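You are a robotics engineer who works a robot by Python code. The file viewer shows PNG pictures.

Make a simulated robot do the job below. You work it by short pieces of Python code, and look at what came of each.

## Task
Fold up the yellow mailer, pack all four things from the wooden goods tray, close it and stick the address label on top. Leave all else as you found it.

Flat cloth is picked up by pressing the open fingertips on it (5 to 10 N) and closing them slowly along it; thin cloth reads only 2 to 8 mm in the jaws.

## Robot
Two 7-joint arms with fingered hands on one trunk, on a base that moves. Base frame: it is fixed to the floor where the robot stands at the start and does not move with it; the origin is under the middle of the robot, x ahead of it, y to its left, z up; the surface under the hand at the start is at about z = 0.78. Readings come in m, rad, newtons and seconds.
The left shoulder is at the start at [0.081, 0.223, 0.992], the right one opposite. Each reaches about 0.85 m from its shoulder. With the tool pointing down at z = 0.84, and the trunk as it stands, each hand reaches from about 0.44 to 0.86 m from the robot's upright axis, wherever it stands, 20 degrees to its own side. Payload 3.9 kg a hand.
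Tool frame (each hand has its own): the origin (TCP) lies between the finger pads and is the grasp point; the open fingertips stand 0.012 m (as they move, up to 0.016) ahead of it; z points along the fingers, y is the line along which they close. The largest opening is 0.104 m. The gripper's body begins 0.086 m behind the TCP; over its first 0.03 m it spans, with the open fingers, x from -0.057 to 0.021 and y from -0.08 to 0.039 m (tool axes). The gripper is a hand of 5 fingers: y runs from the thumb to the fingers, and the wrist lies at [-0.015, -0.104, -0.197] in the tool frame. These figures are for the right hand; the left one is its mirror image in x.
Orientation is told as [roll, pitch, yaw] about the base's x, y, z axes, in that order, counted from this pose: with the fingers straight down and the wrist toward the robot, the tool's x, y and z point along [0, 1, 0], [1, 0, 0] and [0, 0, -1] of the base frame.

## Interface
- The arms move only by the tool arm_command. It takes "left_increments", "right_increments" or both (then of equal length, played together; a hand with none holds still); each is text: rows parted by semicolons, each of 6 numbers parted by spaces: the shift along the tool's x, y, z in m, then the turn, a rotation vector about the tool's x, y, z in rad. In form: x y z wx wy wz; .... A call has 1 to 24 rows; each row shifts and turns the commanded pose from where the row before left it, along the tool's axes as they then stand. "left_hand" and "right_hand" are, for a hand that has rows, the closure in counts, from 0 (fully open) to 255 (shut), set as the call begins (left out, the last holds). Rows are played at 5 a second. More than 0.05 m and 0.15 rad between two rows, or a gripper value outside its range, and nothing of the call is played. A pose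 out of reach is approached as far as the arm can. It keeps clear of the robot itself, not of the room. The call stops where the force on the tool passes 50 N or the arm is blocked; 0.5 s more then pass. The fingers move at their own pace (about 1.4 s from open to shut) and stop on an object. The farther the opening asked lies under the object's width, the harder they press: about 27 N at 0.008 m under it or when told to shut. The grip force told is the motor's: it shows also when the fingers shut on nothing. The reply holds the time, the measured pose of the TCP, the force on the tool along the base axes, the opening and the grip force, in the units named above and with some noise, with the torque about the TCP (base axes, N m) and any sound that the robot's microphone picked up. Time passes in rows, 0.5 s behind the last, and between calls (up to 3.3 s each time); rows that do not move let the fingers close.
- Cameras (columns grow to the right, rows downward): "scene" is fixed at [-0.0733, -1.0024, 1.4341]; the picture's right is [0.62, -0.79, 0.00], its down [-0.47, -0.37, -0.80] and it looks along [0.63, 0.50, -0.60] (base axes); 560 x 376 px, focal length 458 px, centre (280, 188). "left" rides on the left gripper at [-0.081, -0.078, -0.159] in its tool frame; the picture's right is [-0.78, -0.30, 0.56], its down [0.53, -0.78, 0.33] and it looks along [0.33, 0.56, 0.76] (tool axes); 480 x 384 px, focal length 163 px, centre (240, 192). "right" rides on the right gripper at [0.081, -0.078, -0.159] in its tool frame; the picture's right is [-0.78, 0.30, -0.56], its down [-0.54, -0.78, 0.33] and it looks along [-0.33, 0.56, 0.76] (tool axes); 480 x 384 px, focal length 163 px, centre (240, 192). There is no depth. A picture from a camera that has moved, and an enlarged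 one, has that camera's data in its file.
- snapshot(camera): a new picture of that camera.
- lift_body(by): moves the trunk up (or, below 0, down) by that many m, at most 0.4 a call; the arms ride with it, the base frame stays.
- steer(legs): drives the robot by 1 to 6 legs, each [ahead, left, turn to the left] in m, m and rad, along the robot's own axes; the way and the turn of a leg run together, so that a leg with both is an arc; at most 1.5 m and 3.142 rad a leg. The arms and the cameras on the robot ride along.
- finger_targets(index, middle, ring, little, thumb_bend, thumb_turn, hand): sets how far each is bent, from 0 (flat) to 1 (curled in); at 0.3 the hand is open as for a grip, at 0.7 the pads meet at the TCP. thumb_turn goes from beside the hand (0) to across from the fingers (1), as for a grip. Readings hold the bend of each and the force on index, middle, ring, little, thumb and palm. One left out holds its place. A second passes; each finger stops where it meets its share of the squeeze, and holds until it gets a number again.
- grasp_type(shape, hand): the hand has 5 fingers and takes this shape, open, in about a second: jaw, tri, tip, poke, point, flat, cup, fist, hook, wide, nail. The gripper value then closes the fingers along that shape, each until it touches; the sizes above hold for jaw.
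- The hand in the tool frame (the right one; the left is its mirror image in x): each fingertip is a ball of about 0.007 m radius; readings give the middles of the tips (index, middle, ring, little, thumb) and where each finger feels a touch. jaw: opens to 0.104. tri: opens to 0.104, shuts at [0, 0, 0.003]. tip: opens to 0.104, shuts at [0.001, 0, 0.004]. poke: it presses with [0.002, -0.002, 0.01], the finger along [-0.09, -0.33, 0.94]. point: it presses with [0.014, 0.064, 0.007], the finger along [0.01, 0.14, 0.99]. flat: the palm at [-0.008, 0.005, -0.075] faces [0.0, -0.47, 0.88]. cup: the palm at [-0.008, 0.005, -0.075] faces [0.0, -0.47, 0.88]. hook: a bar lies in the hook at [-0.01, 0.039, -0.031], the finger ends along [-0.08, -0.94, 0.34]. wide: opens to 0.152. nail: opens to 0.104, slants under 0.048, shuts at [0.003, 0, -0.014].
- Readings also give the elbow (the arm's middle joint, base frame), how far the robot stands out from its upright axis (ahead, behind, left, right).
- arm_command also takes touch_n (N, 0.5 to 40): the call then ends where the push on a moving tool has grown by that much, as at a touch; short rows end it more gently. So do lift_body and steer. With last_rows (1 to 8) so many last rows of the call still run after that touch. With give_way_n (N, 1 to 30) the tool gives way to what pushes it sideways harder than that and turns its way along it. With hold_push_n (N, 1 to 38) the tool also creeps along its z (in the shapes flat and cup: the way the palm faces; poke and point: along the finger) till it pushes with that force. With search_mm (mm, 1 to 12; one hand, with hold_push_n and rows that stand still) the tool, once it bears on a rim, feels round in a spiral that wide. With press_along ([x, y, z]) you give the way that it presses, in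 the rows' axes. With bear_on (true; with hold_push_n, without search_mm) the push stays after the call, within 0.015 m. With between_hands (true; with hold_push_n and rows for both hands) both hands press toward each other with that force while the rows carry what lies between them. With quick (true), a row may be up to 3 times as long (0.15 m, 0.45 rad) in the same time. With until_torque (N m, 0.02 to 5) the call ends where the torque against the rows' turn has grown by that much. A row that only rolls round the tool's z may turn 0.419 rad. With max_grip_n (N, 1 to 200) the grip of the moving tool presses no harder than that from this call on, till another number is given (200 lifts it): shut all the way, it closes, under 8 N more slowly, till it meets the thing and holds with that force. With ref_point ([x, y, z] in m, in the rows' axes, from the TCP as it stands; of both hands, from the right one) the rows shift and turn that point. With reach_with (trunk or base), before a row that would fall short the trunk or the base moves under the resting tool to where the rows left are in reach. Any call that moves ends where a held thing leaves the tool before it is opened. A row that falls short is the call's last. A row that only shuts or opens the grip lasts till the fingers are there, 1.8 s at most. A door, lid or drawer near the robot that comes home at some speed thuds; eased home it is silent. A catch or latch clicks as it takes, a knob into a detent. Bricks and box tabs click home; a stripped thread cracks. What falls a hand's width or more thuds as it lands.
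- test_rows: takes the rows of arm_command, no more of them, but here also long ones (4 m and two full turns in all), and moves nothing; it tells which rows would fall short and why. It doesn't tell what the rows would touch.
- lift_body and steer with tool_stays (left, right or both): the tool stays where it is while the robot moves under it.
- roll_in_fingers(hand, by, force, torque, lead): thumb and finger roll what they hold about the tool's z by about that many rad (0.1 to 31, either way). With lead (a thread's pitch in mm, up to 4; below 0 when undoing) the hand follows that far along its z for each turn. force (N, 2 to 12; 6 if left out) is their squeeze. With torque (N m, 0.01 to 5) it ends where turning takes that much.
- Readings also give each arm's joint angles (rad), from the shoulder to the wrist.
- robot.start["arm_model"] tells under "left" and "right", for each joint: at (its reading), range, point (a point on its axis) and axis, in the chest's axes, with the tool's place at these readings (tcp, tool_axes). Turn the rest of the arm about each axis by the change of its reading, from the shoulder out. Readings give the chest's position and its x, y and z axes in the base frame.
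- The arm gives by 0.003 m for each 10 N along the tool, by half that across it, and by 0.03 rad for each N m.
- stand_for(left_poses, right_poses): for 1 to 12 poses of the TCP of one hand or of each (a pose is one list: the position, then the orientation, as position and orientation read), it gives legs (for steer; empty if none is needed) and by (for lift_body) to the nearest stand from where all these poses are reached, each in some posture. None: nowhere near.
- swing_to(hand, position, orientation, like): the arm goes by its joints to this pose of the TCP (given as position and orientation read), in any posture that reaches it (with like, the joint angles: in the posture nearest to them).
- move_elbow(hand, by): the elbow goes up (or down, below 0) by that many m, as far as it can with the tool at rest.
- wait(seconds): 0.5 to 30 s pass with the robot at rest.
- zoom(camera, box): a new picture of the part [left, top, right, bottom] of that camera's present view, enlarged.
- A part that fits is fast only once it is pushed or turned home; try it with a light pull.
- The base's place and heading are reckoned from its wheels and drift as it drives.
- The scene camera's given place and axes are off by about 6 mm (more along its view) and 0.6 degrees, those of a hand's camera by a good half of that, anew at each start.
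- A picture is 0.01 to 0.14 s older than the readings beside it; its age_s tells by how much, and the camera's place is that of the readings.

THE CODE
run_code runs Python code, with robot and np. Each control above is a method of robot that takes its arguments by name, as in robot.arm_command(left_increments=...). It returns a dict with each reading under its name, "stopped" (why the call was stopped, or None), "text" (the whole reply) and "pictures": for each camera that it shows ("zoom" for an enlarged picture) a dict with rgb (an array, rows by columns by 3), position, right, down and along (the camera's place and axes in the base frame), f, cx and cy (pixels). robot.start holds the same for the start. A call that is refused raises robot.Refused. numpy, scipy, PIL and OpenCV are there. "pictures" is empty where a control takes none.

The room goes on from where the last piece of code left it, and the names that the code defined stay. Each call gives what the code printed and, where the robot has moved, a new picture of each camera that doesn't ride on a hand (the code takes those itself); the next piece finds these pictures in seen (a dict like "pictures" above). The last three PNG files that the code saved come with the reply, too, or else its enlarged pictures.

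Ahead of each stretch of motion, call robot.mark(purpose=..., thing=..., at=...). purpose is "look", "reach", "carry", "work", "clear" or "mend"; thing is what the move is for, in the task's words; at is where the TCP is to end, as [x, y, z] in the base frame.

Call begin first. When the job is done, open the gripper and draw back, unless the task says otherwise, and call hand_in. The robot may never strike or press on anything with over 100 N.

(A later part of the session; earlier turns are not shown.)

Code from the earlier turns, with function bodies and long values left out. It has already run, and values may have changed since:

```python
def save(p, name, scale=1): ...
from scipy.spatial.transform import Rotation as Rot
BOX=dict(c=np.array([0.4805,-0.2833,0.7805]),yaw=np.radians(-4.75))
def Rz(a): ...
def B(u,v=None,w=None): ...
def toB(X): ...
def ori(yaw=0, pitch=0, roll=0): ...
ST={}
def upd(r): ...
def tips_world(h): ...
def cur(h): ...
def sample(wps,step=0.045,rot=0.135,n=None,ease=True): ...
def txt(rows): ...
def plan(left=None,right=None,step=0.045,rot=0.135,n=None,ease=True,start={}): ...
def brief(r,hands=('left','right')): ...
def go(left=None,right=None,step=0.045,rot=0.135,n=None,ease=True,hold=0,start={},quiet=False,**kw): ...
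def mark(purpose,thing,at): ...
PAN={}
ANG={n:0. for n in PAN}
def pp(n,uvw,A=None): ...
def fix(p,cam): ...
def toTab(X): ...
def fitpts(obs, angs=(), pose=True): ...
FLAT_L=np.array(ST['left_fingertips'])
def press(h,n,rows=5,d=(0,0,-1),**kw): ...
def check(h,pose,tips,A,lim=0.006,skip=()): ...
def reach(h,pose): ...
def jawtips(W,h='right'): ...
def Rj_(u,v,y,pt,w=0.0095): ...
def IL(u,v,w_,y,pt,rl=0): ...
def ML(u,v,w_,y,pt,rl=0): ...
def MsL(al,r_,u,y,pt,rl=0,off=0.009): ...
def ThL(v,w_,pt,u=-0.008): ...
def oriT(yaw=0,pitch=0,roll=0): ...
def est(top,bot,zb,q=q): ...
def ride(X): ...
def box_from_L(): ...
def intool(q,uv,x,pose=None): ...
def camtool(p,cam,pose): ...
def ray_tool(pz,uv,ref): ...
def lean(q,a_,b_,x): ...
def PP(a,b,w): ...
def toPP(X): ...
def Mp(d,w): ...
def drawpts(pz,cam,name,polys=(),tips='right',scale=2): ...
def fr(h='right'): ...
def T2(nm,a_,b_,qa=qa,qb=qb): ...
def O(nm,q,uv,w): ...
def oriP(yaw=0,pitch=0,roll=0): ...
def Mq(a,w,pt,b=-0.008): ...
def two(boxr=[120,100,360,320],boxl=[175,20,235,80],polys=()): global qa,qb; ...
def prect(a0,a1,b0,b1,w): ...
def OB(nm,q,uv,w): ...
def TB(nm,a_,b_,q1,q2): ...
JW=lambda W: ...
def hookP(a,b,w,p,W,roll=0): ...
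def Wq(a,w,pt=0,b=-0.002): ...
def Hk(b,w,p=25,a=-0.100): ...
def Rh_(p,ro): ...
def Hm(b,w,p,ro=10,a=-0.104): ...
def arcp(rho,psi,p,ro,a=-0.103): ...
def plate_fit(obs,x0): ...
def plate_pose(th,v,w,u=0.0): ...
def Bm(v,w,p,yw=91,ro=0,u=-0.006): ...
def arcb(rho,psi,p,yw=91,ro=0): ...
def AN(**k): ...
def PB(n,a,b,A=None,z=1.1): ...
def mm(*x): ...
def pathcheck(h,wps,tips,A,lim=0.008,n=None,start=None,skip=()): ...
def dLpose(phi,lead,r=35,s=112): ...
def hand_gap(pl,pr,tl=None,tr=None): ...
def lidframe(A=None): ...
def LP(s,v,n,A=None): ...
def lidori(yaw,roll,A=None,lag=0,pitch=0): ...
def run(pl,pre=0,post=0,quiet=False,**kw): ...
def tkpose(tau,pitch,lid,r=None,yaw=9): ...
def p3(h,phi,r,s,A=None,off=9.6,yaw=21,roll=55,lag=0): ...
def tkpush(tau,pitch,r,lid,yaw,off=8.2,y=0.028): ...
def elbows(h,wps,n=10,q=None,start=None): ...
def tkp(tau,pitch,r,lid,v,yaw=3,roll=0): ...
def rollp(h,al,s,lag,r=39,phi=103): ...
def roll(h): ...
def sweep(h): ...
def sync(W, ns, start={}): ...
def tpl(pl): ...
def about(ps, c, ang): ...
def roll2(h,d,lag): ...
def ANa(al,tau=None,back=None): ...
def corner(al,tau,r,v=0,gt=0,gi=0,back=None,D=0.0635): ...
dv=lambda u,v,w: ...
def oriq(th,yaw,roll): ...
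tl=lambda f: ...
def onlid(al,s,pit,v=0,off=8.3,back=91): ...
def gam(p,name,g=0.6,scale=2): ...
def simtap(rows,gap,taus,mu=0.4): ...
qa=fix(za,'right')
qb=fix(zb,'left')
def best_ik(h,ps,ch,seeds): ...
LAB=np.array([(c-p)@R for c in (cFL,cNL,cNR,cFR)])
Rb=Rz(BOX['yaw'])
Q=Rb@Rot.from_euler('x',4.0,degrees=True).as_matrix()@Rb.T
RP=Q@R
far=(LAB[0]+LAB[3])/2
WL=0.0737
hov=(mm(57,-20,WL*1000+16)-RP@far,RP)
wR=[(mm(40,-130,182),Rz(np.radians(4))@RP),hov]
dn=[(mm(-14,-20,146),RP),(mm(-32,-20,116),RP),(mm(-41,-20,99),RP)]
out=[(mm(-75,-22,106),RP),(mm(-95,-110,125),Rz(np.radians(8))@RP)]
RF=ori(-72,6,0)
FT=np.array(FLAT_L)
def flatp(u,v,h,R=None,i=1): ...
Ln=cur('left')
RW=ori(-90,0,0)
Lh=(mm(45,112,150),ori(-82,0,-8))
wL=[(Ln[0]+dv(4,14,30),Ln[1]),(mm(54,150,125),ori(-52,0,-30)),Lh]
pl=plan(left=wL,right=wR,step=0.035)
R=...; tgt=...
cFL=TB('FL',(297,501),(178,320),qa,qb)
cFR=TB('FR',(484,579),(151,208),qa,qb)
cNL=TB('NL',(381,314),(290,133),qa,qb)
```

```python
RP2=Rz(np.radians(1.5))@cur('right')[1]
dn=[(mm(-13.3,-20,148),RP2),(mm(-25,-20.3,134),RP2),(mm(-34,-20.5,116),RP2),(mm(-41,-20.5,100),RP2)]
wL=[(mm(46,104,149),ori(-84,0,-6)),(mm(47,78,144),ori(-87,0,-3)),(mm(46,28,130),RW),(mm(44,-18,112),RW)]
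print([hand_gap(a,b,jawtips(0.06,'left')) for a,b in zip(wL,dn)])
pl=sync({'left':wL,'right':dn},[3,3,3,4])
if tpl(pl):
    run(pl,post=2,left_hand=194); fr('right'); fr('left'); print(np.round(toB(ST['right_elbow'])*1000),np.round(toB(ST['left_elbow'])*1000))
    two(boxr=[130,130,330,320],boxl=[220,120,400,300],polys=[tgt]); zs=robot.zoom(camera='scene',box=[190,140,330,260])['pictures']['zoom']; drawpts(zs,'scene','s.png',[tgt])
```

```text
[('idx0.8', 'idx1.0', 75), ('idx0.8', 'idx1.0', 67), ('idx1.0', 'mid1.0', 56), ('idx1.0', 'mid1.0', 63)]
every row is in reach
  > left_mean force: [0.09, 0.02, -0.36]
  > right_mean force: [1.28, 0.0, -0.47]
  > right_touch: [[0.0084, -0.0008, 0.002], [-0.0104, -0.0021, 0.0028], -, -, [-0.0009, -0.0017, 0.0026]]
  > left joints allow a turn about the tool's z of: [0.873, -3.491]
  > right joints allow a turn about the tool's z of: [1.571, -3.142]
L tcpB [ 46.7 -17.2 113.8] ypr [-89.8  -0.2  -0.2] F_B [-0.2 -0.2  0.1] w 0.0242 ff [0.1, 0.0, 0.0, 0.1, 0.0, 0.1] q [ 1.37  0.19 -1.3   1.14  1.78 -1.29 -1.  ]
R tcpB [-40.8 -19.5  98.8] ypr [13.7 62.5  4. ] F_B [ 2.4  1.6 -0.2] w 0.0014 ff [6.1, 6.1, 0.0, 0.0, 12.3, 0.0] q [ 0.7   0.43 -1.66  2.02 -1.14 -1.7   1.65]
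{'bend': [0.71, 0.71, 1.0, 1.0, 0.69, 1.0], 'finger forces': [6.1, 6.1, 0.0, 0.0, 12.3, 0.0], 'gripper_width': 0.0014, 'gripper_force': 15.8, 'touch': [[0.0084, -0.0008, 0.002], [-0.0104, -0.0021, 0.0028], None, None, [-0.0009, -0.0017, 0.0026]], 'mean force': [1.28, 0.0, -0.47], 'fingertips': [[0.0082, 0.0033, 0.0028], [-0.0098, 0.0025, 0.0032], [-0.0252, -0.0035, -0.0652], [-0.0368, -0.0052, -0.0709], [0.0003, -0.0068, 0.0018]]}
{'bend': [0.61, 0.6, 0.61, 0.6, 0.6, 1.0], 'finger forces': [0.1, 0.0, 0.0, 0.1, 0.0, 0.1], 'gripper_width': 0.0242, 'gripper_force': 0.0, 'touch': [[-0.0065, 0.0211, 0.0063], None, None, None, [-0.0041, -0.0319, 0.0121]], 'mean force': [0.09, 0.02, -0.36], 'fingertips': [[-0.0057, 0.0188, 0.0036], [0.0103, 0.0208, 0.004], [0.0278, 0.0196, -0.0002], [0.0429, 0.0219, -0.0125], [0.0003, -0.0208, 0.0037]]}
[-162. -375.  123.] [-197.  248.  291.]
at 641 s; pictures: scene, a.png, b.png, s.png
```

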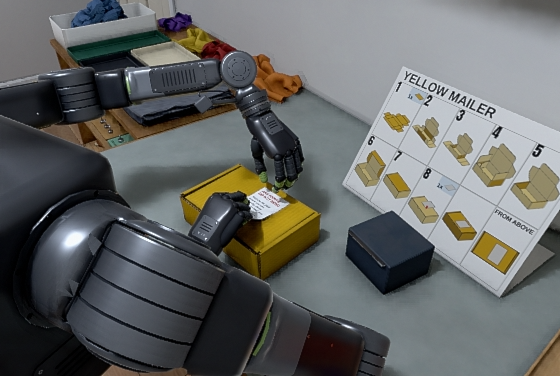

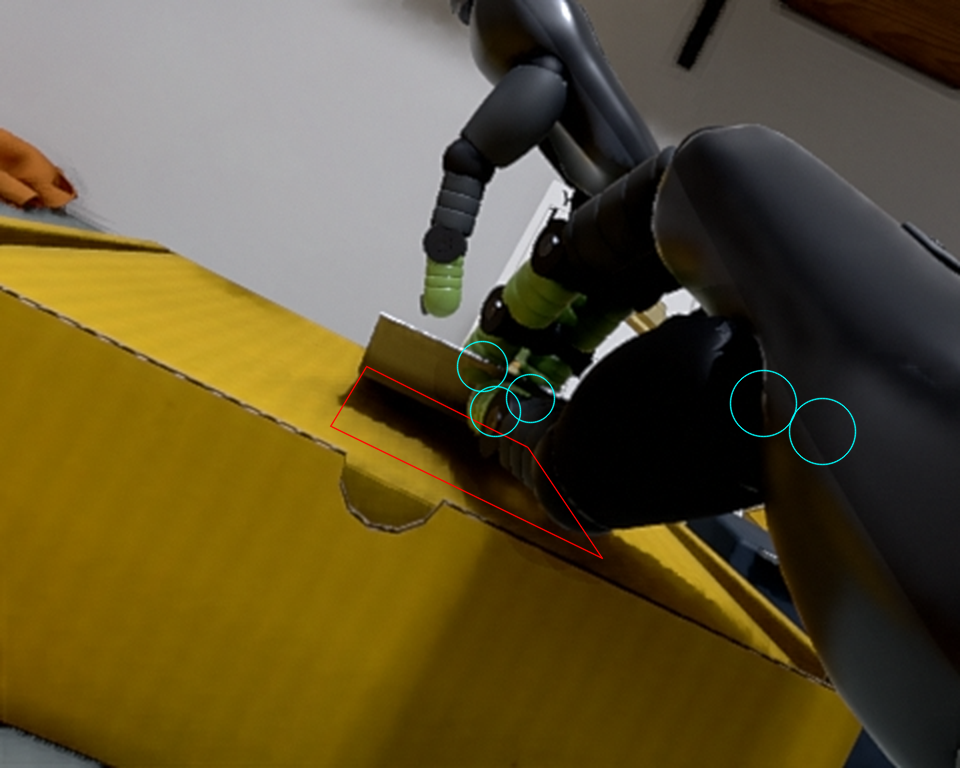

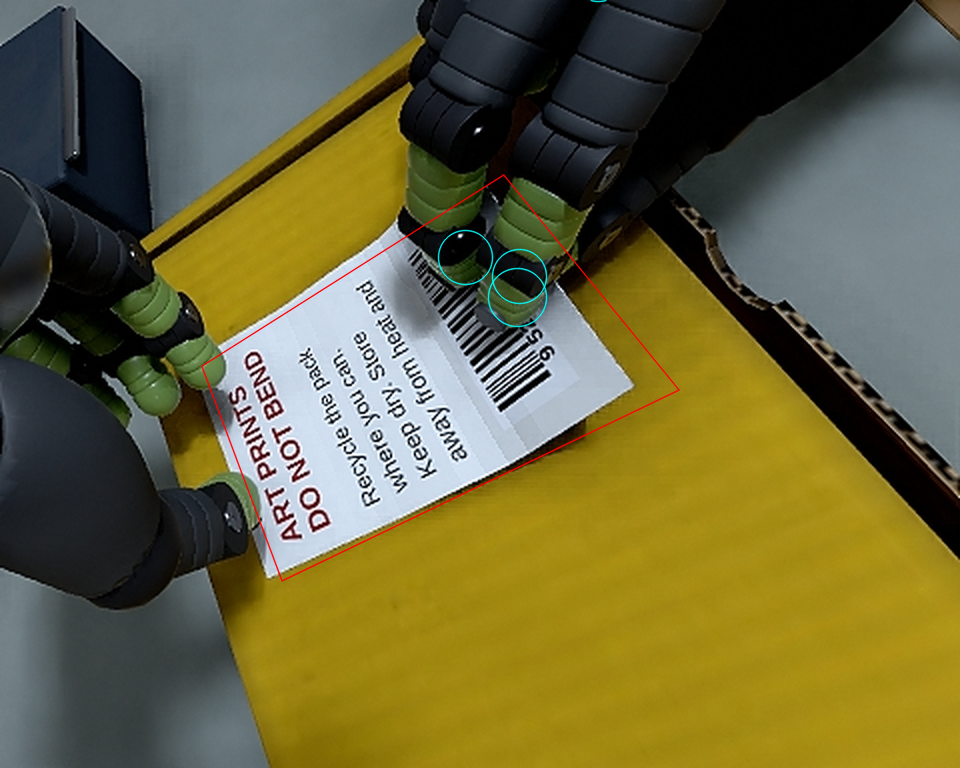

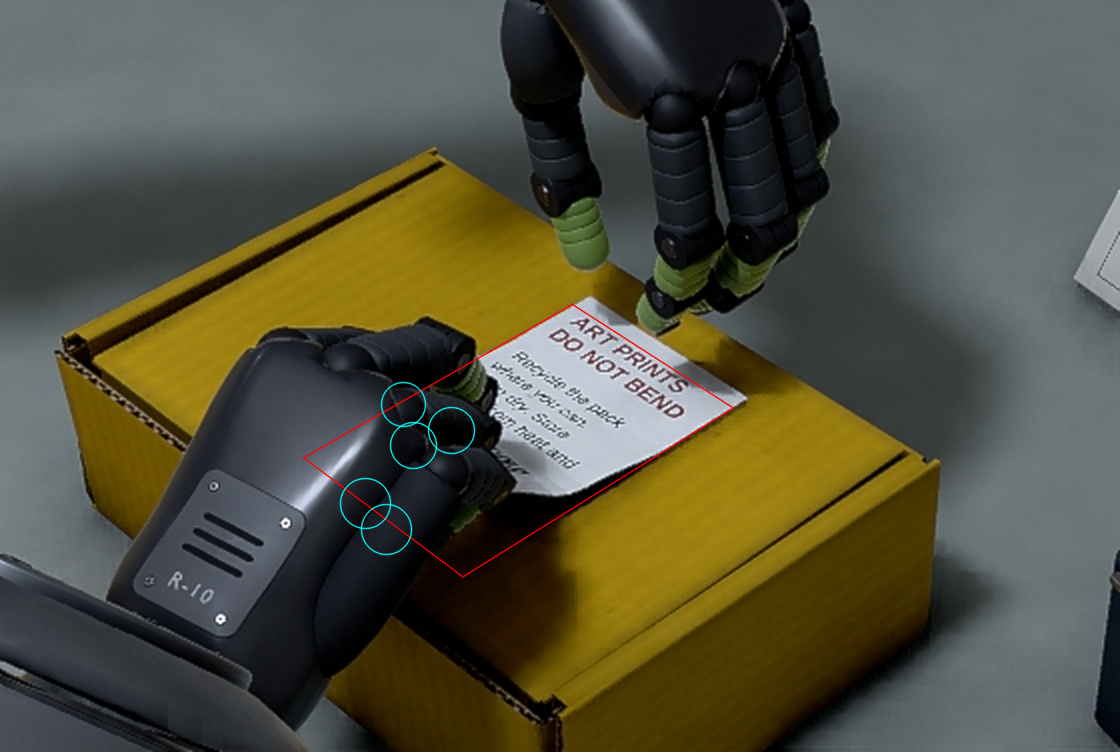

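```python
for nm,uv in (('FL',(268,577)),('mid L',(440,500)),('mid R',(300,297))): OB(nm,qb,uv,0.0747)
OB('FR s',fix(zs,'scene'),(746,399),0.0747); OB('FL s',fix(zs,'scene'),(588,296),0.0747)
mark('work','address label',mm(46,-21,87))
go(left=[(mm(46,-21,90),RW)],n=3,quiet=True)
r=press('left',6,rows=6,bear_on=True); fr('left'); print(np.round(toB(tips_world('left'))*1000,1))
```

```text
FL [60.4 15.5 74.7]
mid L [ 5.1 17.1 74.7]
mid R [ 14.3 -59.6  74.7]
FR s [ 62.3 -58.5  74.7]
FL s [63.1 16.9 74.7]
  > left_mean force: [-0.73, 0.29, 4.48]
  > left_touch: [-, [0.0109, 0.0174, 0.0127], -, -, [-0.0032, -0.0239, 0.0121]]
  > right_mean force: [0.9, -0.3, -0.27]
  > right_touch: [[0.0083, -0.0006, 0.002], [-0.0104, -0.0017, 0.0029], -, -, [-0.0011, -0.0023, 0.002]]
  > left joints allow a turn about the tool's z of: [0.698, -3.491]
L tcpB [ 45.4 -22.4  88.6] ypr [-90.3  -0.    0.3] F_B [-0.3 -0.3  5.9] w 0.025 ff [0.2, 1.8, 0.0, 0.0, 4.0, 0.1] q [ 1.33  0.17 -1.3   1.12  1.75 -1.26 -1.03]
R tcpB [-41.3 -19.6  99. ] ypr [13.7 62.6  4. ] F_B [0.6 0.2 0. ] w 0.0014 ff [6.7, 5.2, 0.0, 0.1, 12.2, 0.0] q [ 0.7   0.43 -1.66  2.02 -1.14 -1.7   1.65]
{'bend': [0.6, 0.61, 0.61, 0.6, 0.6, 1.0], 'finger forces': [0.2, 1.8, 0.0, 0.0, 4.0, 0.1], 'gripper_width': 0.025, 'gripper_force': 0.1, 'touch': [None, [0.0109, 0.0174, 0.0127], None, None, [-0.0032, -0.0239, 0.0121]], 'mean force': [-0.73, 0.29, 4.48], 'fingertips': [[-0.0061, 0.0202, 0.0035], [0.0109, 0.019, 0.0042], [0.0278, 0.0196, -0.0002], [0.0429, 0.0219, -0.0125], [0.0003, -0.0208, 0.0037]]}
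[[ 39.2 -42.6  85.1]
 [ 56.2 -41.5  84.5]
 [ 73.1 -42.2  88.9]
 [ 88.1 -44.5 101.3]
 [ 45.8  -1.6  84.9]]
at 644 s; pictures: scene
```

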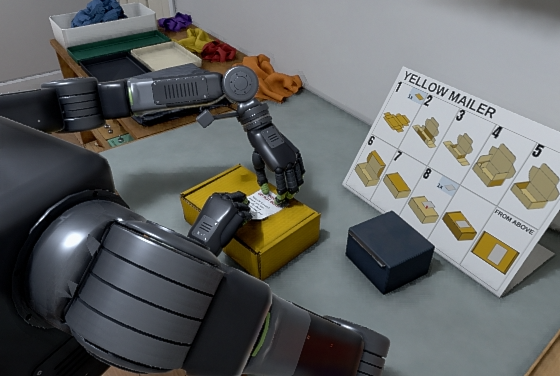

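```python
p,R=cur('right')
w0=[(mm(-41,-20.5,102.5),R)]; w1=[(mm(-76,-22,104),R)]
w2=[(mm(-74,-110,135),ori(20,61,2)),(mm(0,-265,200),ori(22,56,0))]
pl={'right':list(plan(right=w0,n=3,ease=False)['right'])+[np.zeros(6)]*2+list(plan(right=w1+w2,start={'right':w0[0]},step=0.03)['right'])}
pathcheck('right',w1+w2,jawtips(0.012),ANG,0.008,start=w0[0],n=12); elbows('right',w1+w2,n=5)
if tpl(pl):
    mark('clear','address label',w2[-1][0])
    pl1={'right':list(plan(right=w0,n=3,ease=False)['right'])+[np.zeros(6)]*2+list(plan(right=w1,start={'right':w0[0]},n=4)['right'])}
    run(pl1,right_hand=224); fr('right')
    two(boxr=[130,130,330,320],boxl=[220,120,400,300],polys=[tgt])
```

```text
r 0 [-41. -20. 103.] reach 0.37 []
r 1 [-58. -20. 103.] reach 0.36 ['front:th0.8 +5in@(-169,-26)']
r 2 [-79. -31. 108.] reach 0.34 []
r 3 [-79. -58. 117.] reach 0.32 []
r 4 [-77. -85. 126.] reach 0.29 []
r 5 [ -74. -112.  136.] reach 0.27 []
r 6 [ -69. -138.  146.] reach 0.25 []
r 7 [ -61. -163.  156.] reach 0.23 []
r 8 [ -51. -188.  166.] reach 0.22 []
r 9 [ -38. -212.  176.] reach 0.22 []
r 10 [ -24. -234.  186.] reach 0.22 []
r 11 [  -8. -256.  196.] reach 0.22 []
r 12 [   0. -265.  200.] reach 0.23 []
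  el [-161. -374.  123.] wr [-254.  -87.   96.] [ 0.7   0.43 -1.66  2.02 -1.13 -1.7   1.66] e0.000
  el [-170. -379.  117.] wr [-291. -101.  107.] [ 0.66  0.44 -1.71  2.12 -1.21 -1.77  1.58] e0.000
  el [-166. -474.  170.] wr [-279. -195.  137.] [ 0.71  0.77 -1.77  2.38 -1.2  -1.65  1.65] e0.000
  el [-186. -552.  247.] wr [-257. -271.  172.] [ 0.81  1.11 -1.83  2.48 -1.18 -1.5   1.85] e0.012
  el [-239. -608.  333.] wr [-220. -337.  208.] [ 0.99  1.46 -1.84  2.48 -1.12 -1.2   2.11] e0.019
  el [-270. -621.  359.] wr [-200. -362.  224.] [ 1.09  1.59 -1.82  2.48 -1.05 -1.05  2.16] e0.012
right hand would fall short: row 13, 14, 15, 16 (row 13: joint 4 at its end (1 is at the shoulder); short by 0.03 m and 0.017 rad; the last pose is in reach with the trunk moved by 0.05 m; with reach_with the robot looks for a place from which the rows are in reach)
at 644 s; pictures: scene
```

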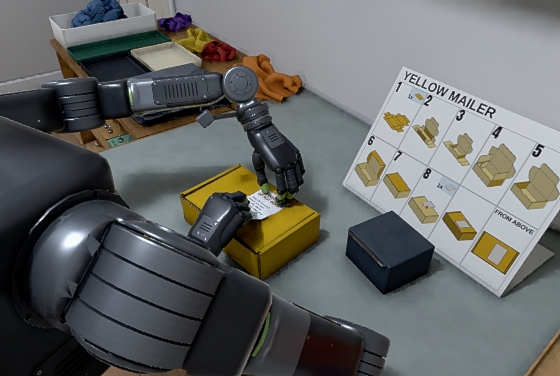

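```python
w0=[(mm(-41,-20.5,103),R)]; w1=[(mm(-76,-22,106),R)]
w2=[(mm(-52,-120,136),ori(16,63,2)),(mm(50,-255,180),ori(14,62,0))]
pl={'right':list(plan(right=w0,n=3,ease=False)['right'])+[np.zeros(6)]*2+list(plan(right=w1+w2,start={'right':w0[0]},step=0.03)['right'])}
if tpl(pl):
    mark('clear','address label',w2[-1][0])
    pl1={'right':list(plan(right=w0,n=3,ease=False)['right'])+[np.zeros(6)]*2+list(plan(right=w1,start={'right':w0[0]},n=4)['right'])}
    run(pl1,right_hand=224); fr('right')
    two(boxr=[130,130,330,320],boxl=[220,120,400,300],polys=[tgt])
```

```text
every row is in reach
  > left_touch: [-, [0.0079, 0.0176, 0.012], -, -, [-0.004, -0.0226, 0.0126]]
  > right_touch: [-, -, -, -, [-0.0011, -0.0052, 0.0011]]
  > right joints allow a turn about the tool's z of: [1.571, -3.84]
L tcpB [ 45.7 -22.4  89. ] ypr [-90.4   0.2   0.3] F_B [ 0.9 -0.1  6.1] w 0.0239 ff [0.0, 0.4, 0.1, 0.0, 5.8, 0.1] q [ 1.32  0.17 -1.3   1.12  1.75 -1.26 -1.04]
R tcpB [-75.2 -20.5 107.1] ypr [13.7 62.5  4. ] F_B [ 0.  -0.1 -0.7] w 0.01 ff [0.0, 0.0, 0.0, 0.0, 0.6, 0.0] q [ 0.6   0.41 -1.64  2.09 -1.24 -1.72  1.55]
{'bend': [0.7, 0.7, 1.0, 1.0, 0.65, 1.0], 'finger forces': [0.0, 0.0, 0.0, 0.0, 0.6, 0.0], 'gripper_width': 0.01, 'gripper_force': 0.1, 'touch': [None, None, None, None, [-0.0011, -0.0052, 0.0011]], 'mean force': [0.9, -0.3, -0.27], 'fingertips': [[0.0081, 0.0092, 0.0033], [-0.0105, 0.0081, 0.0047], [-0.0252, -0.0035, -0.0652], [-0.0368, -0.0052, -0.0709], [0.0004, -0.0118, 0.0031]]}
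at 647 s; pictures: scene, a.png, b.png
```

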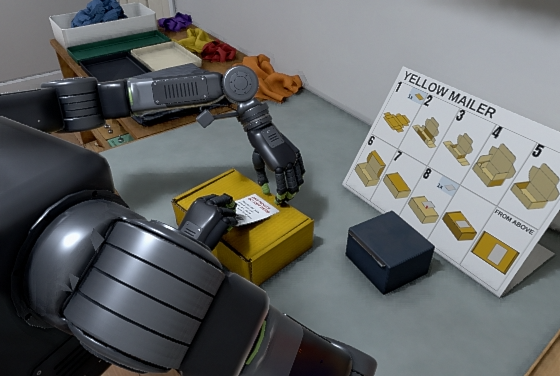

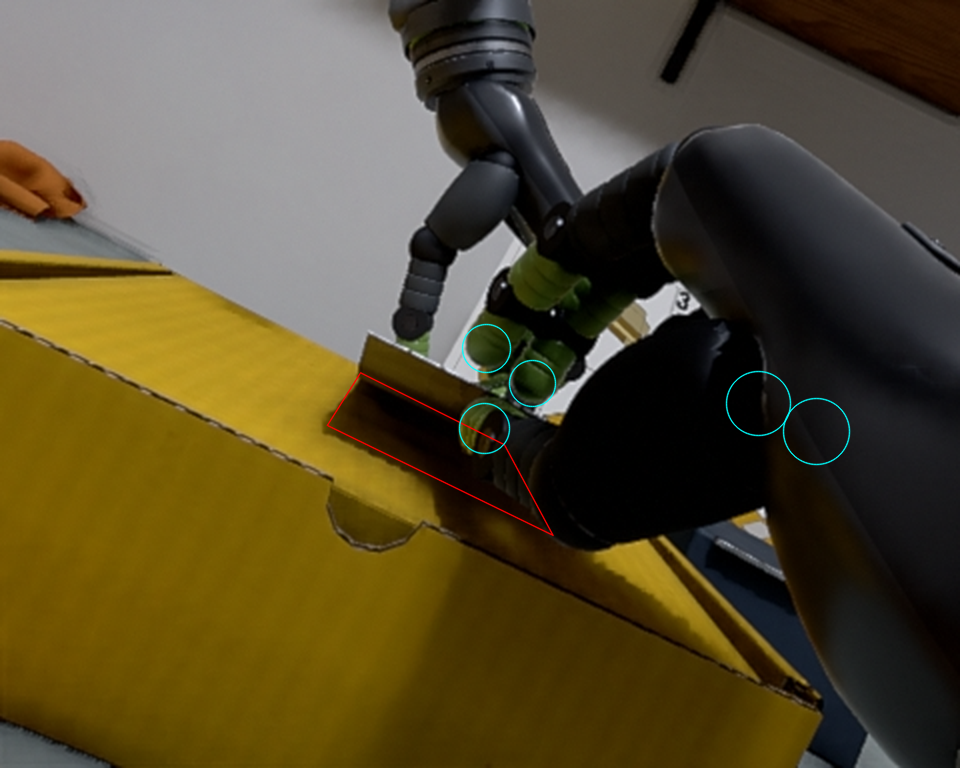

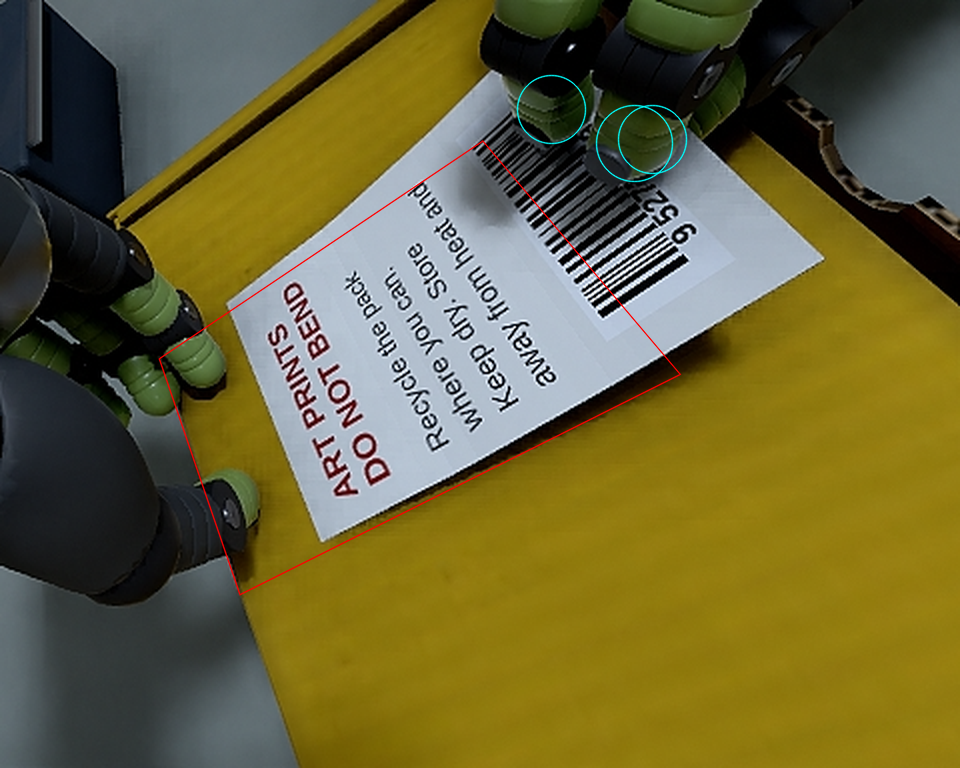

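```python
r=upd(robot.wait(seconds=0.5)); brief(r); fr('right')
za=robot.zoom(camera='right',box=[195,185,275,250])['pictures']['zoom']; gam(za,'a.png',0.7)
zb=robot.zoom(camera='left',box=[200,70,480,384])['pictures']['zoom']; save(zb,'b.png',2); qb=fix(zb,'left')
zs=robot.zoom(camera='scene',box=[165,150,335,295])['pictures']['zoom']; save(zs,'s.png',2); qs=fix(zs,'scene')
```

```text
> left_mean force: [0.52, -0.33, 6.33]
  > left_touch: [[-0.0097, 0.0204, 0.0123], [0.0089, 0.0167, 0.0125], -, -, [-0.0041, -0.023, 0.0125]]
  > right_mean force: [-0.3, 0.16, 0.28]
  > right_touch: [-, -, -, -, [-0.0008, -0.0056, 0.0019]]
L tcpB [ 45.8 -22.8  88.7] ypr [-90.4   0.1   0.4] F_B [0.5 0.5 7.2] w 0.0251 ff [0.9, 1.5, 0.0, 0.0, 4.4, 0.0] q [ 1.33  0.17 -1.3   1.12  1.75 -1.26 -1.03]
R tcpB [-75.4 -20.4 107.1] ypr [13.6 62.6  4. ] F_B [-0.2  0.7 -0.4] w 0.0114 ff [0.0, 0.1, 0.0, 0.1, 0.6, 0.1] q [ 0.6   0.41 -1.64  2.09 -1.24 -1.72  1.55]
{'bend': [0.7, 0.7, 1.0, 1.0, 0.64, 1.0], 'finger forces': [0.0, 0.1, 0.0, 0.1, 0.6, 0.1], 'gripper_width': 0.0114, 'gripper_force': 0.1, 'touch': [None, None, None, None, [-0.0008, -0.0056, 0.0019]], 'mean force': [-0.3, 0.16, 0.28], 'fingertips': [[0.0081, 0.0092, 0.0033], [-0.0105, 0.0081, 0.0047], [-0.0252, -0.0035, -0.0652], [-0.0368, -0.0052, -0.0709], [-0.0004, -0.0128, 0.002]]}
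at 647 s; pictures: scene, a.png, b.png, s.png
```

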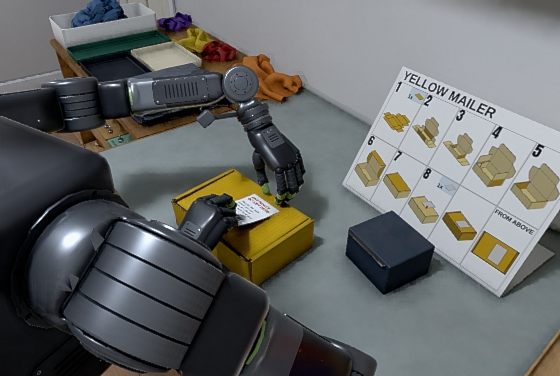

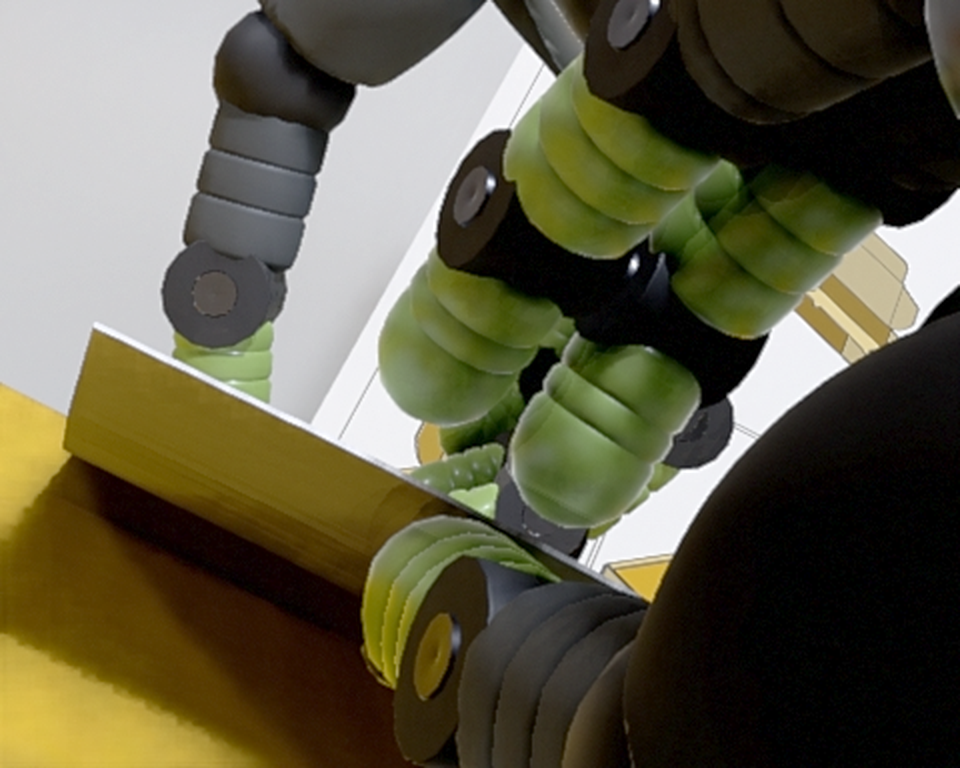

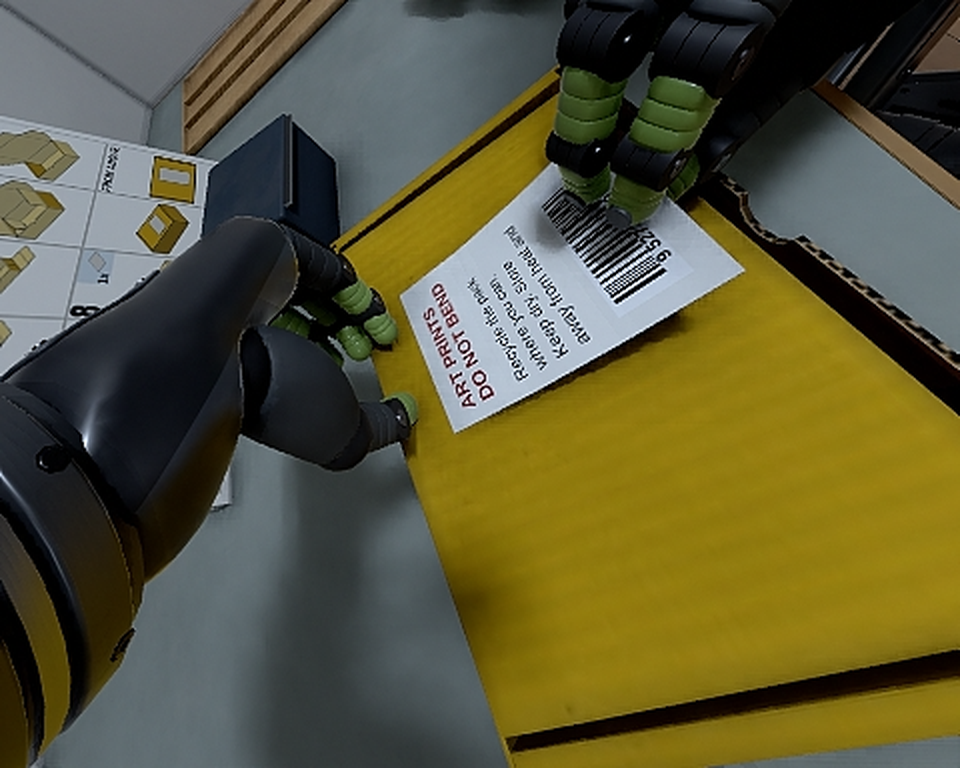

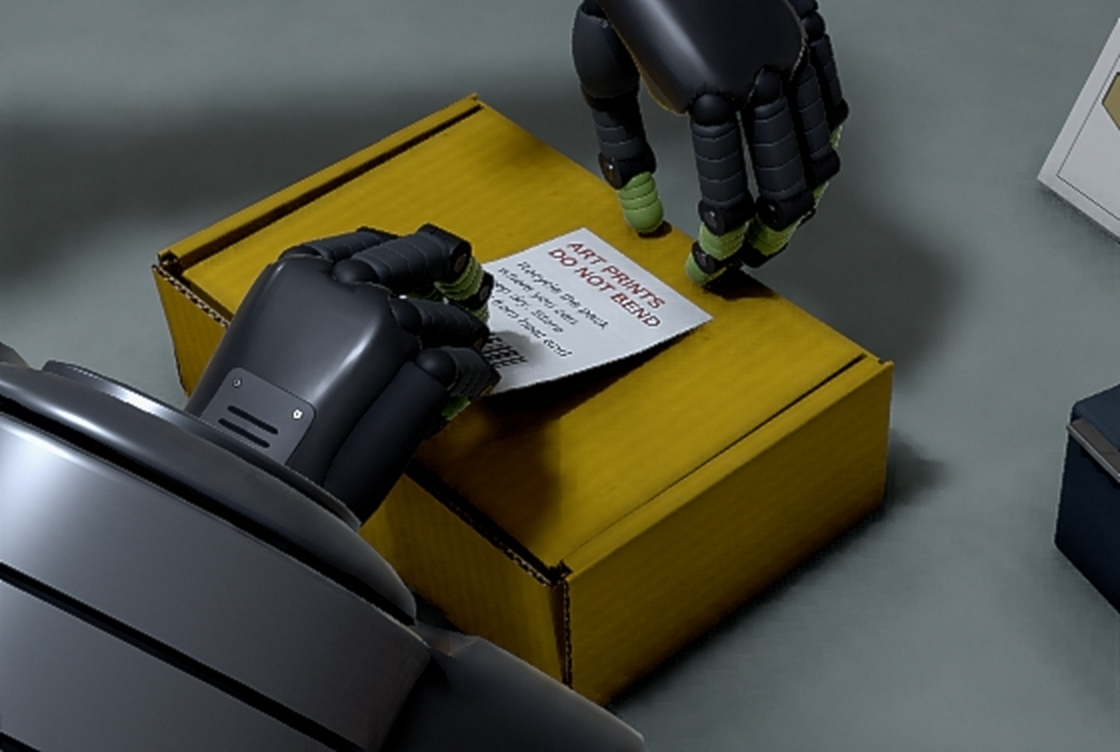

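```python
ANG.update(ANa(-1,90,91))
obs=[('left',zb,'lid',(151.5,110),(509,738)),('left',zb,'lid',(151.5,-110),(340,252)),('left',zb,'front',(-152,-117),(566,62)) ,
     ('scene',zs,'lid',(151.5,110),(480,110)),('scene',zs,'lid',(151.5,-110),(862,355)),('scene',zs,'front',(-152,117),(153,268)),('scene',zs,'front',(-152,-117),(556,583))]
obs=[o for o in obs if o[4]!=(566,62)]
fitpts(obs); print(toTab(BOX['c']))
for nm,a_,b_ in (('FL',(455,432),(584,227)),('FR',(401,297),(712,319))): TB(nm,a_,b_,qb,qs); OB(nm+' l',qb,a_,0.0747)
TB('NL',(745,269),(96,324),qb,fix(za,'right'))
print('L tips',np.round(toB(tips_world('left'))*1000,1).tolist()); print('R tips',np.round(toB(tips_world('right'))*1000,1).tolist())
```

```text
pts: c [ 0.4308 -0.5127  0.7797] yaw -6.62 {} res [-1.5 -1.8 -2.1  3.8 -0.5  1.2  0.5 -1.  -2.2  0.6 -1.7 -0.2]
[ 0.1669 -0.2127  0.    ]
FL [51.9 17.7 74.6] 0.0016
FL l [50.3 18.4 74.7]
FR [ 49.  -57.4  73.4] 0.0014
FR l [ 47.3 -55.7  74.7]
NL [-58.5  24.  104.2] 0.0005
L tips [[59.3, -39.7, 85.2], [76.3, -38.8, 84.3], [93.2, -39.8, 89.1], [108.2, -42.4, 101.5], [66.5, 0.1, 85.5]]
R tips [[-50.0, -6.6, 114.3], [-45.1, -24.5, 111.4], [-107.2, -55.2, 132.2], [-110.3, -67.9, 132.5], [-59.4, -16.1, 94.8]]
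at 647 s; pictures: none, as the robot has not moved
```

```python
RW=ori(-91.5,0,0); pL,_=cur('left')
mark('mend','address label',mm(35,-18.5,88))
go(left=[(pL+dv(-4,0,10),RW),(mm(38,-18.5,97),RW),(mm(35,-18.5,90),RW)],n=4,quiet=True)
r=press('left',6,rows=5,bear_on=True); fr('left')
p,R=cur('right'); print(np.round(toB(p)*1000,1))
w1=[(p+dv(-12,0,-3),R),(p+dv(-34,0,-3),R)]
print(check('right',w1[0],ST['right_fingertips'],ANG,0.012),check('right',w1[1],ST['right_fingertips'],ANG,0.012))
if tpl(plan(right=w1,n=6)):
    mark('clear','address label',w1[-1][0])
    go(right=w1,n=6,touch_n=4); fr('right'); print(np.round(toB(ST['right_elbow'])*1000))
    tgt=[mm(50.5,18.5,74.7),mm(-63.5,23,73),mm(-66.5,-53,73),mm(47.5,-57,74.7)]
    two(boxr=[130,130,330,320],boxl=[220,100,420,300],polys=[tgt])
```

```text
> left_mean force: [0.75, 0.36, 5.48]
  > left_touch: [-, [0.0115, 0.0172, 0.0119], -, -, [-0.0031, -0.0243, 0.0113]]
  > right_mean force: [0.02, 0.02, -0.24]
  > right_touch: [-, -, -, -, [-0.0013, -0.0046, 0.0033]]
  > left joints allow a turn about the tool's z of: [1.396, -3.84]
L tcpB [ 33.6 -17.7  88.1] ypr [-91.2   0.    0.2] F_B [0.8 0.4 5.7] w 0.0247 ff [0.0, 1.7, 0.1, 0.0, 4.1, 0.0] q [ 1.3   0.26 -1.31  1.31  1.72 -1.24 -0.94]
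R tcpB [-55.3 -15.7 107.1] ypr [12.9 62.5  4. ] F_B [-0.1 -1.2 -0.8] w 0.0102 ff [0.0, 0.1, 0.0, 0.0, 0.4, 0.1] q [ 0.6   0.41 -1.64  2.09 -1.24 -1.72  1.55]
{'bend': [0.6, 0.61, 0.61, 0.6, 0.6, 1.0], 'finger forces': [0.0, 1.7, 0.1, 0.0, 4.1, 0.0], 'gripper_width': 0.0247, 'gripper_force': 0.0, 'touch': [None, [0.0115, 0.0172, 0.0119], None, None, [-0.0031, -0.0243, 0.0113]], 'mean force': [0.75, 0.36, 5.48], 'fingertips': [[-0.0061, 0.0202, 0.0035], [0.0108, 0.019, 0.0045], [0.0278, 0.0196, -0.0002], [0.0429, 0.0219, -0.0125], [0.0005, -0.0212, 0.0026]]}
[-55.3 -15.7 107.1]
['front:th0.8 +10out@(-172,-21)', 'lid:th1.0 +12out@(300,-17)'] ['front:th1.0 +10out@(-171,-17)']
every row is in reach
  > left_touch: [[-0.0103, 0.0196, 0.012], -, -, -, [-0.0032, -0.0236, 0.0122]]
  > right joints allow a turn about the tool's z of: [1.396, -4.189]
L tcpB [ 33.7 -17.7  88. ] ypr [-91.2   0.1   0.1] F_B [ 1.8 -0.8  4.5] w 0.0253 ff [1.1, 0.2, 0.1, 0.2, 3.8, 0.1] q [ 1.3   0.26 -1.31  1.3   1.72 -1.24 -0.94]
R tcpB [-88.  -17.1 102. ] ypr [12.9 62.5  4. ] F_B [-0.3 -0.2 -0.2] w 0.0148 ff [0.0, 0.0, 0.1, 0.1, 0.1, 0.0] q [ 0.5   0.38 -1.64  2.1  -1.34 -1.72  1.5 ]
{'bend': [0.66, 0.66, 0.95, 0.96, 0.64, 1.0], 'finger forces': [0.0, 0.0, 0.1, 0.1, 0.1, 0.0], 'gripper_width': 0.0148, 'gripper_force': 0.1, 'touch': [None, None, None, None, [-0.0013, -0.0046, 0.0033]], 'mean force': [0.02, 0.02, -0.24], 'fingertips': [[0.0092, 0.0127, 0.0036], [-0.009, 0.0128, 0.0037], [-0.025, -0.007, -0.0558], [-0.0356, -0.0096, -0.0617], [0.0001, -0.014, 0.0026]]}
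[-197. -365.   89.]
at 652 s; pictures: scene, a.png, b.png
```

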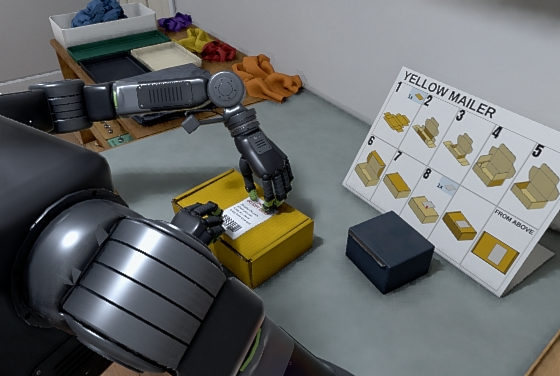

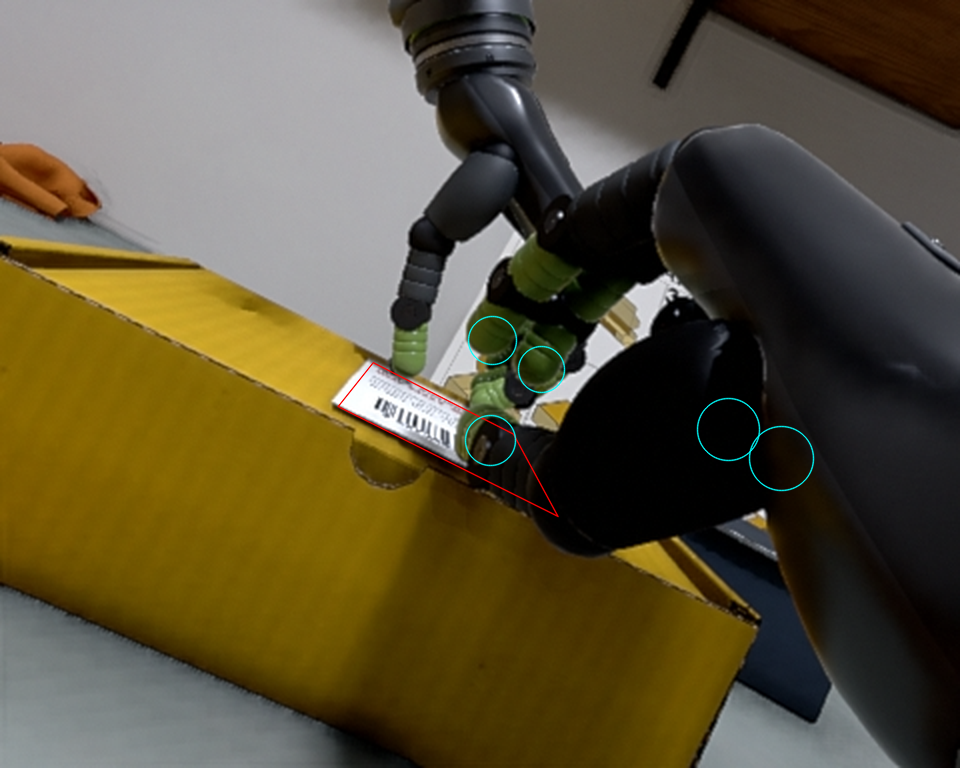

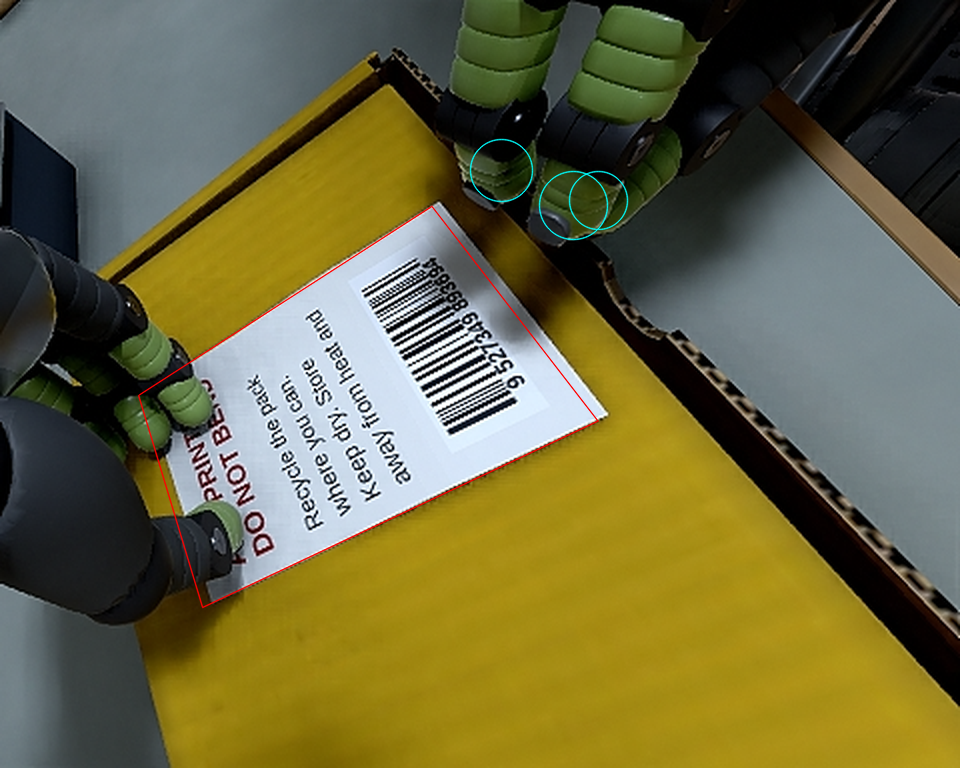

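```python
p,R=cur('right')
w2=[(mm(-72,-62,132),ori(14,62,3)),(mm(-20,-140,155),ori(14,62,1)),(mm(68,-262,185),ori(13,62,0))]
elbows('right',w2,n=6); S,_=sample([cur('right')]+w2); print([hand_gap(cur('left'),ps)[2] for ps in S])
if tpl(plan(right=w2,step=0.035)):
    mark('clear','address label',w2[-1][0])
    go(right=w2,step=0.035); print(np.round(toB(ST['right_elbow'])*1000)); fr('left')
    two(boxr=[20,120,260,330],boxl=[220,100,420,300],polys=[tgt])
```

```text
el [-198. -366.   89.] wr [-302.  -81.  100.] [ 0.49  0.38 -1.64  2.09 -1.34 -1.72  1.52] e0.000
  el [-187. -397.  104.] wr [-292. -113.  122.] [ 0.52  0.49 -1.63  2.22 -1.31 -1.7   1.49] e0.000
  el [-176. -455.  142.] wr [-265. -165.  144.] [ 0.57  0.7  -1.6   2.36 -1.24 -1.65  1.53] e0.000
  el [-174. -508.  191.] wr [-230. -212.  156.] [ 0.62  0.92 -1.56  2.42 -1.15 -1.56  1.65] e0.000
  el [-186. -553.  245.] wr [-196. -259.  169.] [ 0.68  1.13 -1.52  2.43 -1.07 -1.45  1.8 ] e0.000
  el [-207. -583.  294.] wr [-162. -306.  181.] [ 0.73  1.32 -1.48  2.39 -1.02 -1.31  1.97] e0.000
  el [-217. -592.  313.] wr [-146. -327.  186.] [ 0.75  1.39 -1.46  2.36 -1.   -1.24  2.05] e0.000
[88, 77, 65, 59, 74, 99, 131, 167, 184]
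every row is in reach
  > left_touch: [-, [0.0112, 0.0181, 0.0123], -, -, [-0.0043, -0.0245, 0.0116]]
  > right joints allow a turn about the tool's z of: [2.269, -4.887]
L tcpB [ 32.8 -18.4  86.5] ypr [-91.2   0.1   0.1] F_B [-0.1 -0.9  6.3] w 0.0262 ff [0.1, 2.4, 0.1, 0.0, 3.6, 0.0] q [ 1.29  0.26 -1.3   1.31  1.72 -1.24 -0.94]
R tcpB [  67.4 -261.5  186.3] ypr [13.1 62.1  0.3] F_B [0.3 0.2 0.3] w 0.0148 ff [0.0, 0.0, 0.0, 0.0, 0.1, 0.0] q [ 0.69  1.39 -1.39  2.37 -1.   -1.23  2.04]
[-218. -595.  309.]
{'bend': [0.6, 0.6, 0.61, 0.6, 0.6, 1.0], 'finger forces': [0.1, 2.4, 0.1, 0.0, 3.6, 0.0], 'gripper_width': 0.0262, 'gripper_force': 0.0, 'touch': [None, [0.0112, 0.0181, 0.0123], None, None, [-0.0043, -0.0245, 0.0116]], 'mean force': [0.75, 0.36, 5.48], 'fingertips': [[-0.0066, 0.0197, 0.0034], [0.0114, 0.02, 0.0041], [0.0278, 0.0196, -0.0002], [0.0429, 0.0219, -0.0125], [0.0003, -0.0219, 0.003]]}
at 655 s; pictures: scene, a.png, b.png
```

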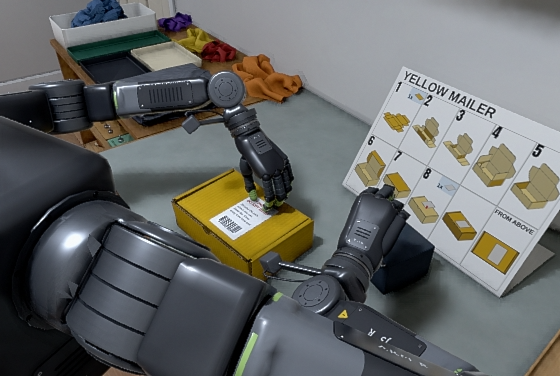

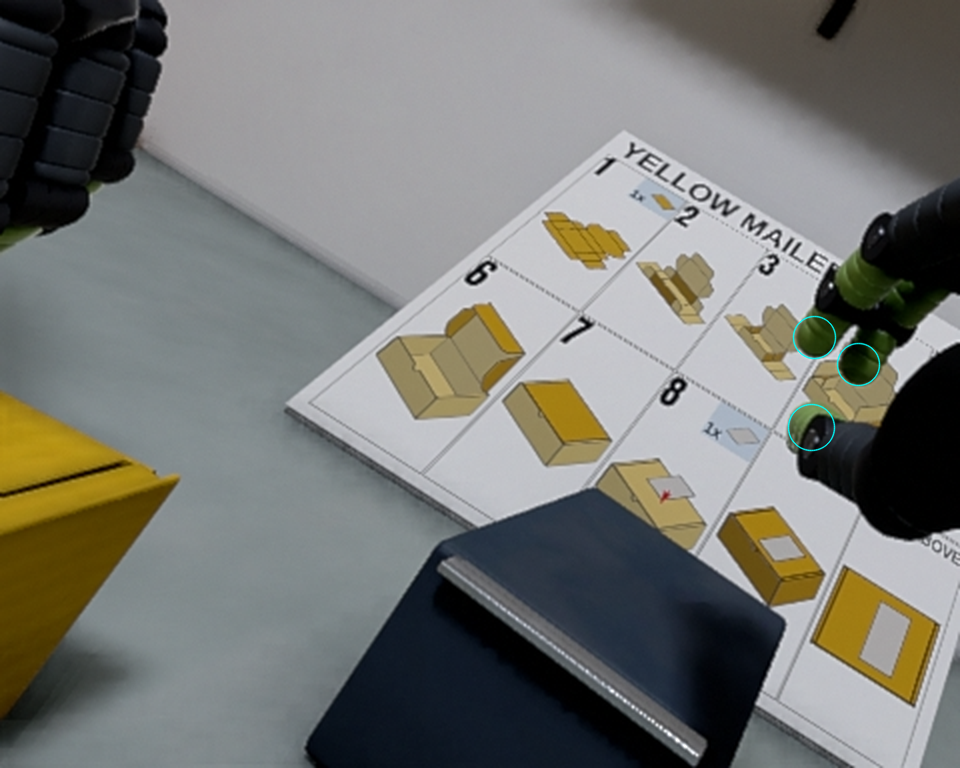

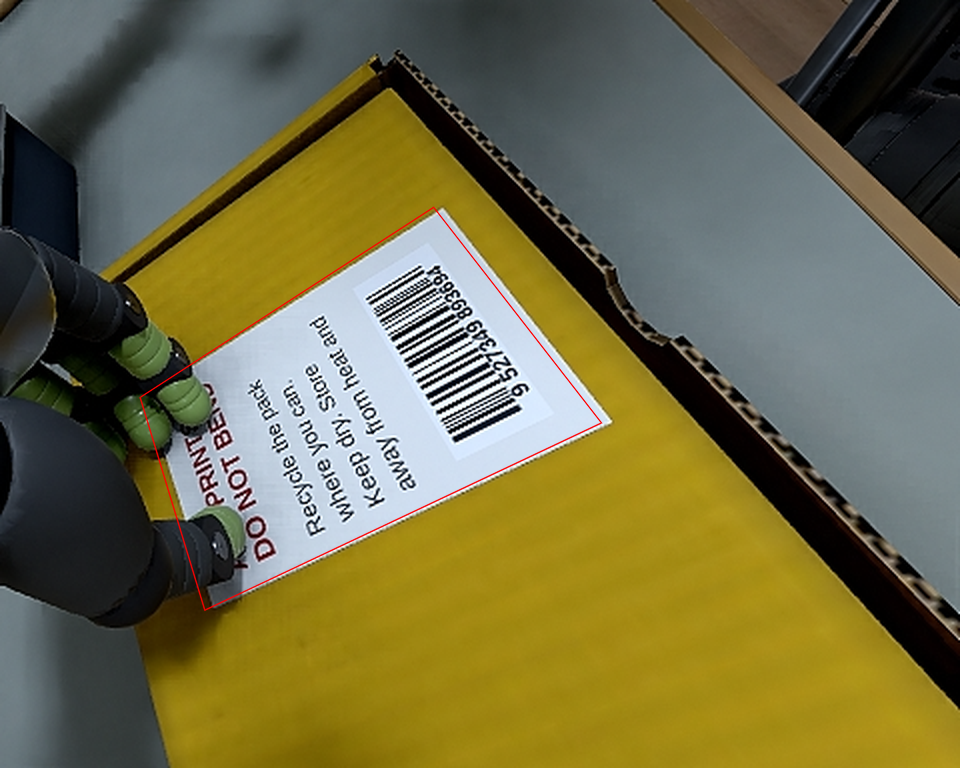

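```python
def wipe(du,dvv,n,N=7,**kw):
    p,R=cur('left'); rows=[np.r_[R.T@dv(du/n,dvv/n,0),0,0,0]]*n
    r=upd(robot.arm_command(left_increments=txt(rows),hold_push_n=N,press_along=[float(x) for x in R.T@np.array([0,0,-1.])],**kw)); brief(r,('left',)); return r
mark('work','address label',mm(-57,-15,86))
print(robot.test_rows(left_increments=txt([np.r_[cur('left')[1].T@dv(-90/6,3/6,0),0,0,0]]*6))['text'].split('\n')[0])
wipe(-35,1.2,6,bear_on=True); fr('left')
zb=robot.zoom(camera='left',box=[180,100,400,310])['pictures']['zoom']; drawpts(zb,'left','b.png',[tgt,B(pp('lid',PAN['lid'][3]))],tips=None)
zs=robot.zoom(camera='scene',box=[165,150,335,295])['pictures']['zoom']; save(zs,'s.png',2)
```

```text
every row is in reach
  > left_touch: [-, [0.0136, 0.0171, 0.0117], -, -, [-0.0037, -0.023, 0.0122]]
  > left joints allow a turn about the tool's z of: [2.269, -3.491]
L tcpB [ -0.9 -17.3  86.2] ypr [-91.3   0.1   0.4] F_B [1.8 0.7 7.4] w 0.0255 ff [0.1, 3.3, 0.1, 0.0, 3.0, 0.0] q [ 1.26  0.34 -1.31  1.48  1.68 -1.21 -0.84]
{'bend': [0.61, 0.61, 0.61, 0.6, 0.6, 1.0], 'finger forces': [0.1, 3.3, 0.1, 0.0, 3.0, 0.0], 'gripper_width': 0.0255, 'gripper_force': 0.2, 'touch': [None, [0.0136, 0.0171, 0.0117], None, None, [-0.0037, -0.023, 0.0122]], 'mean force': [0.75, 0.36, 5.48], 'fingertips': [[-0.0054, 0.0185, 0.0044], [0.011, 0.0189, 0.0043], [0.0278, 0.0196, -0.0002], [0.0429, 0.0219, -0.0125], [0.0, -0.0208, 0.0037]]}
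at 656 s; pictures: scene, b.png, s.png
```

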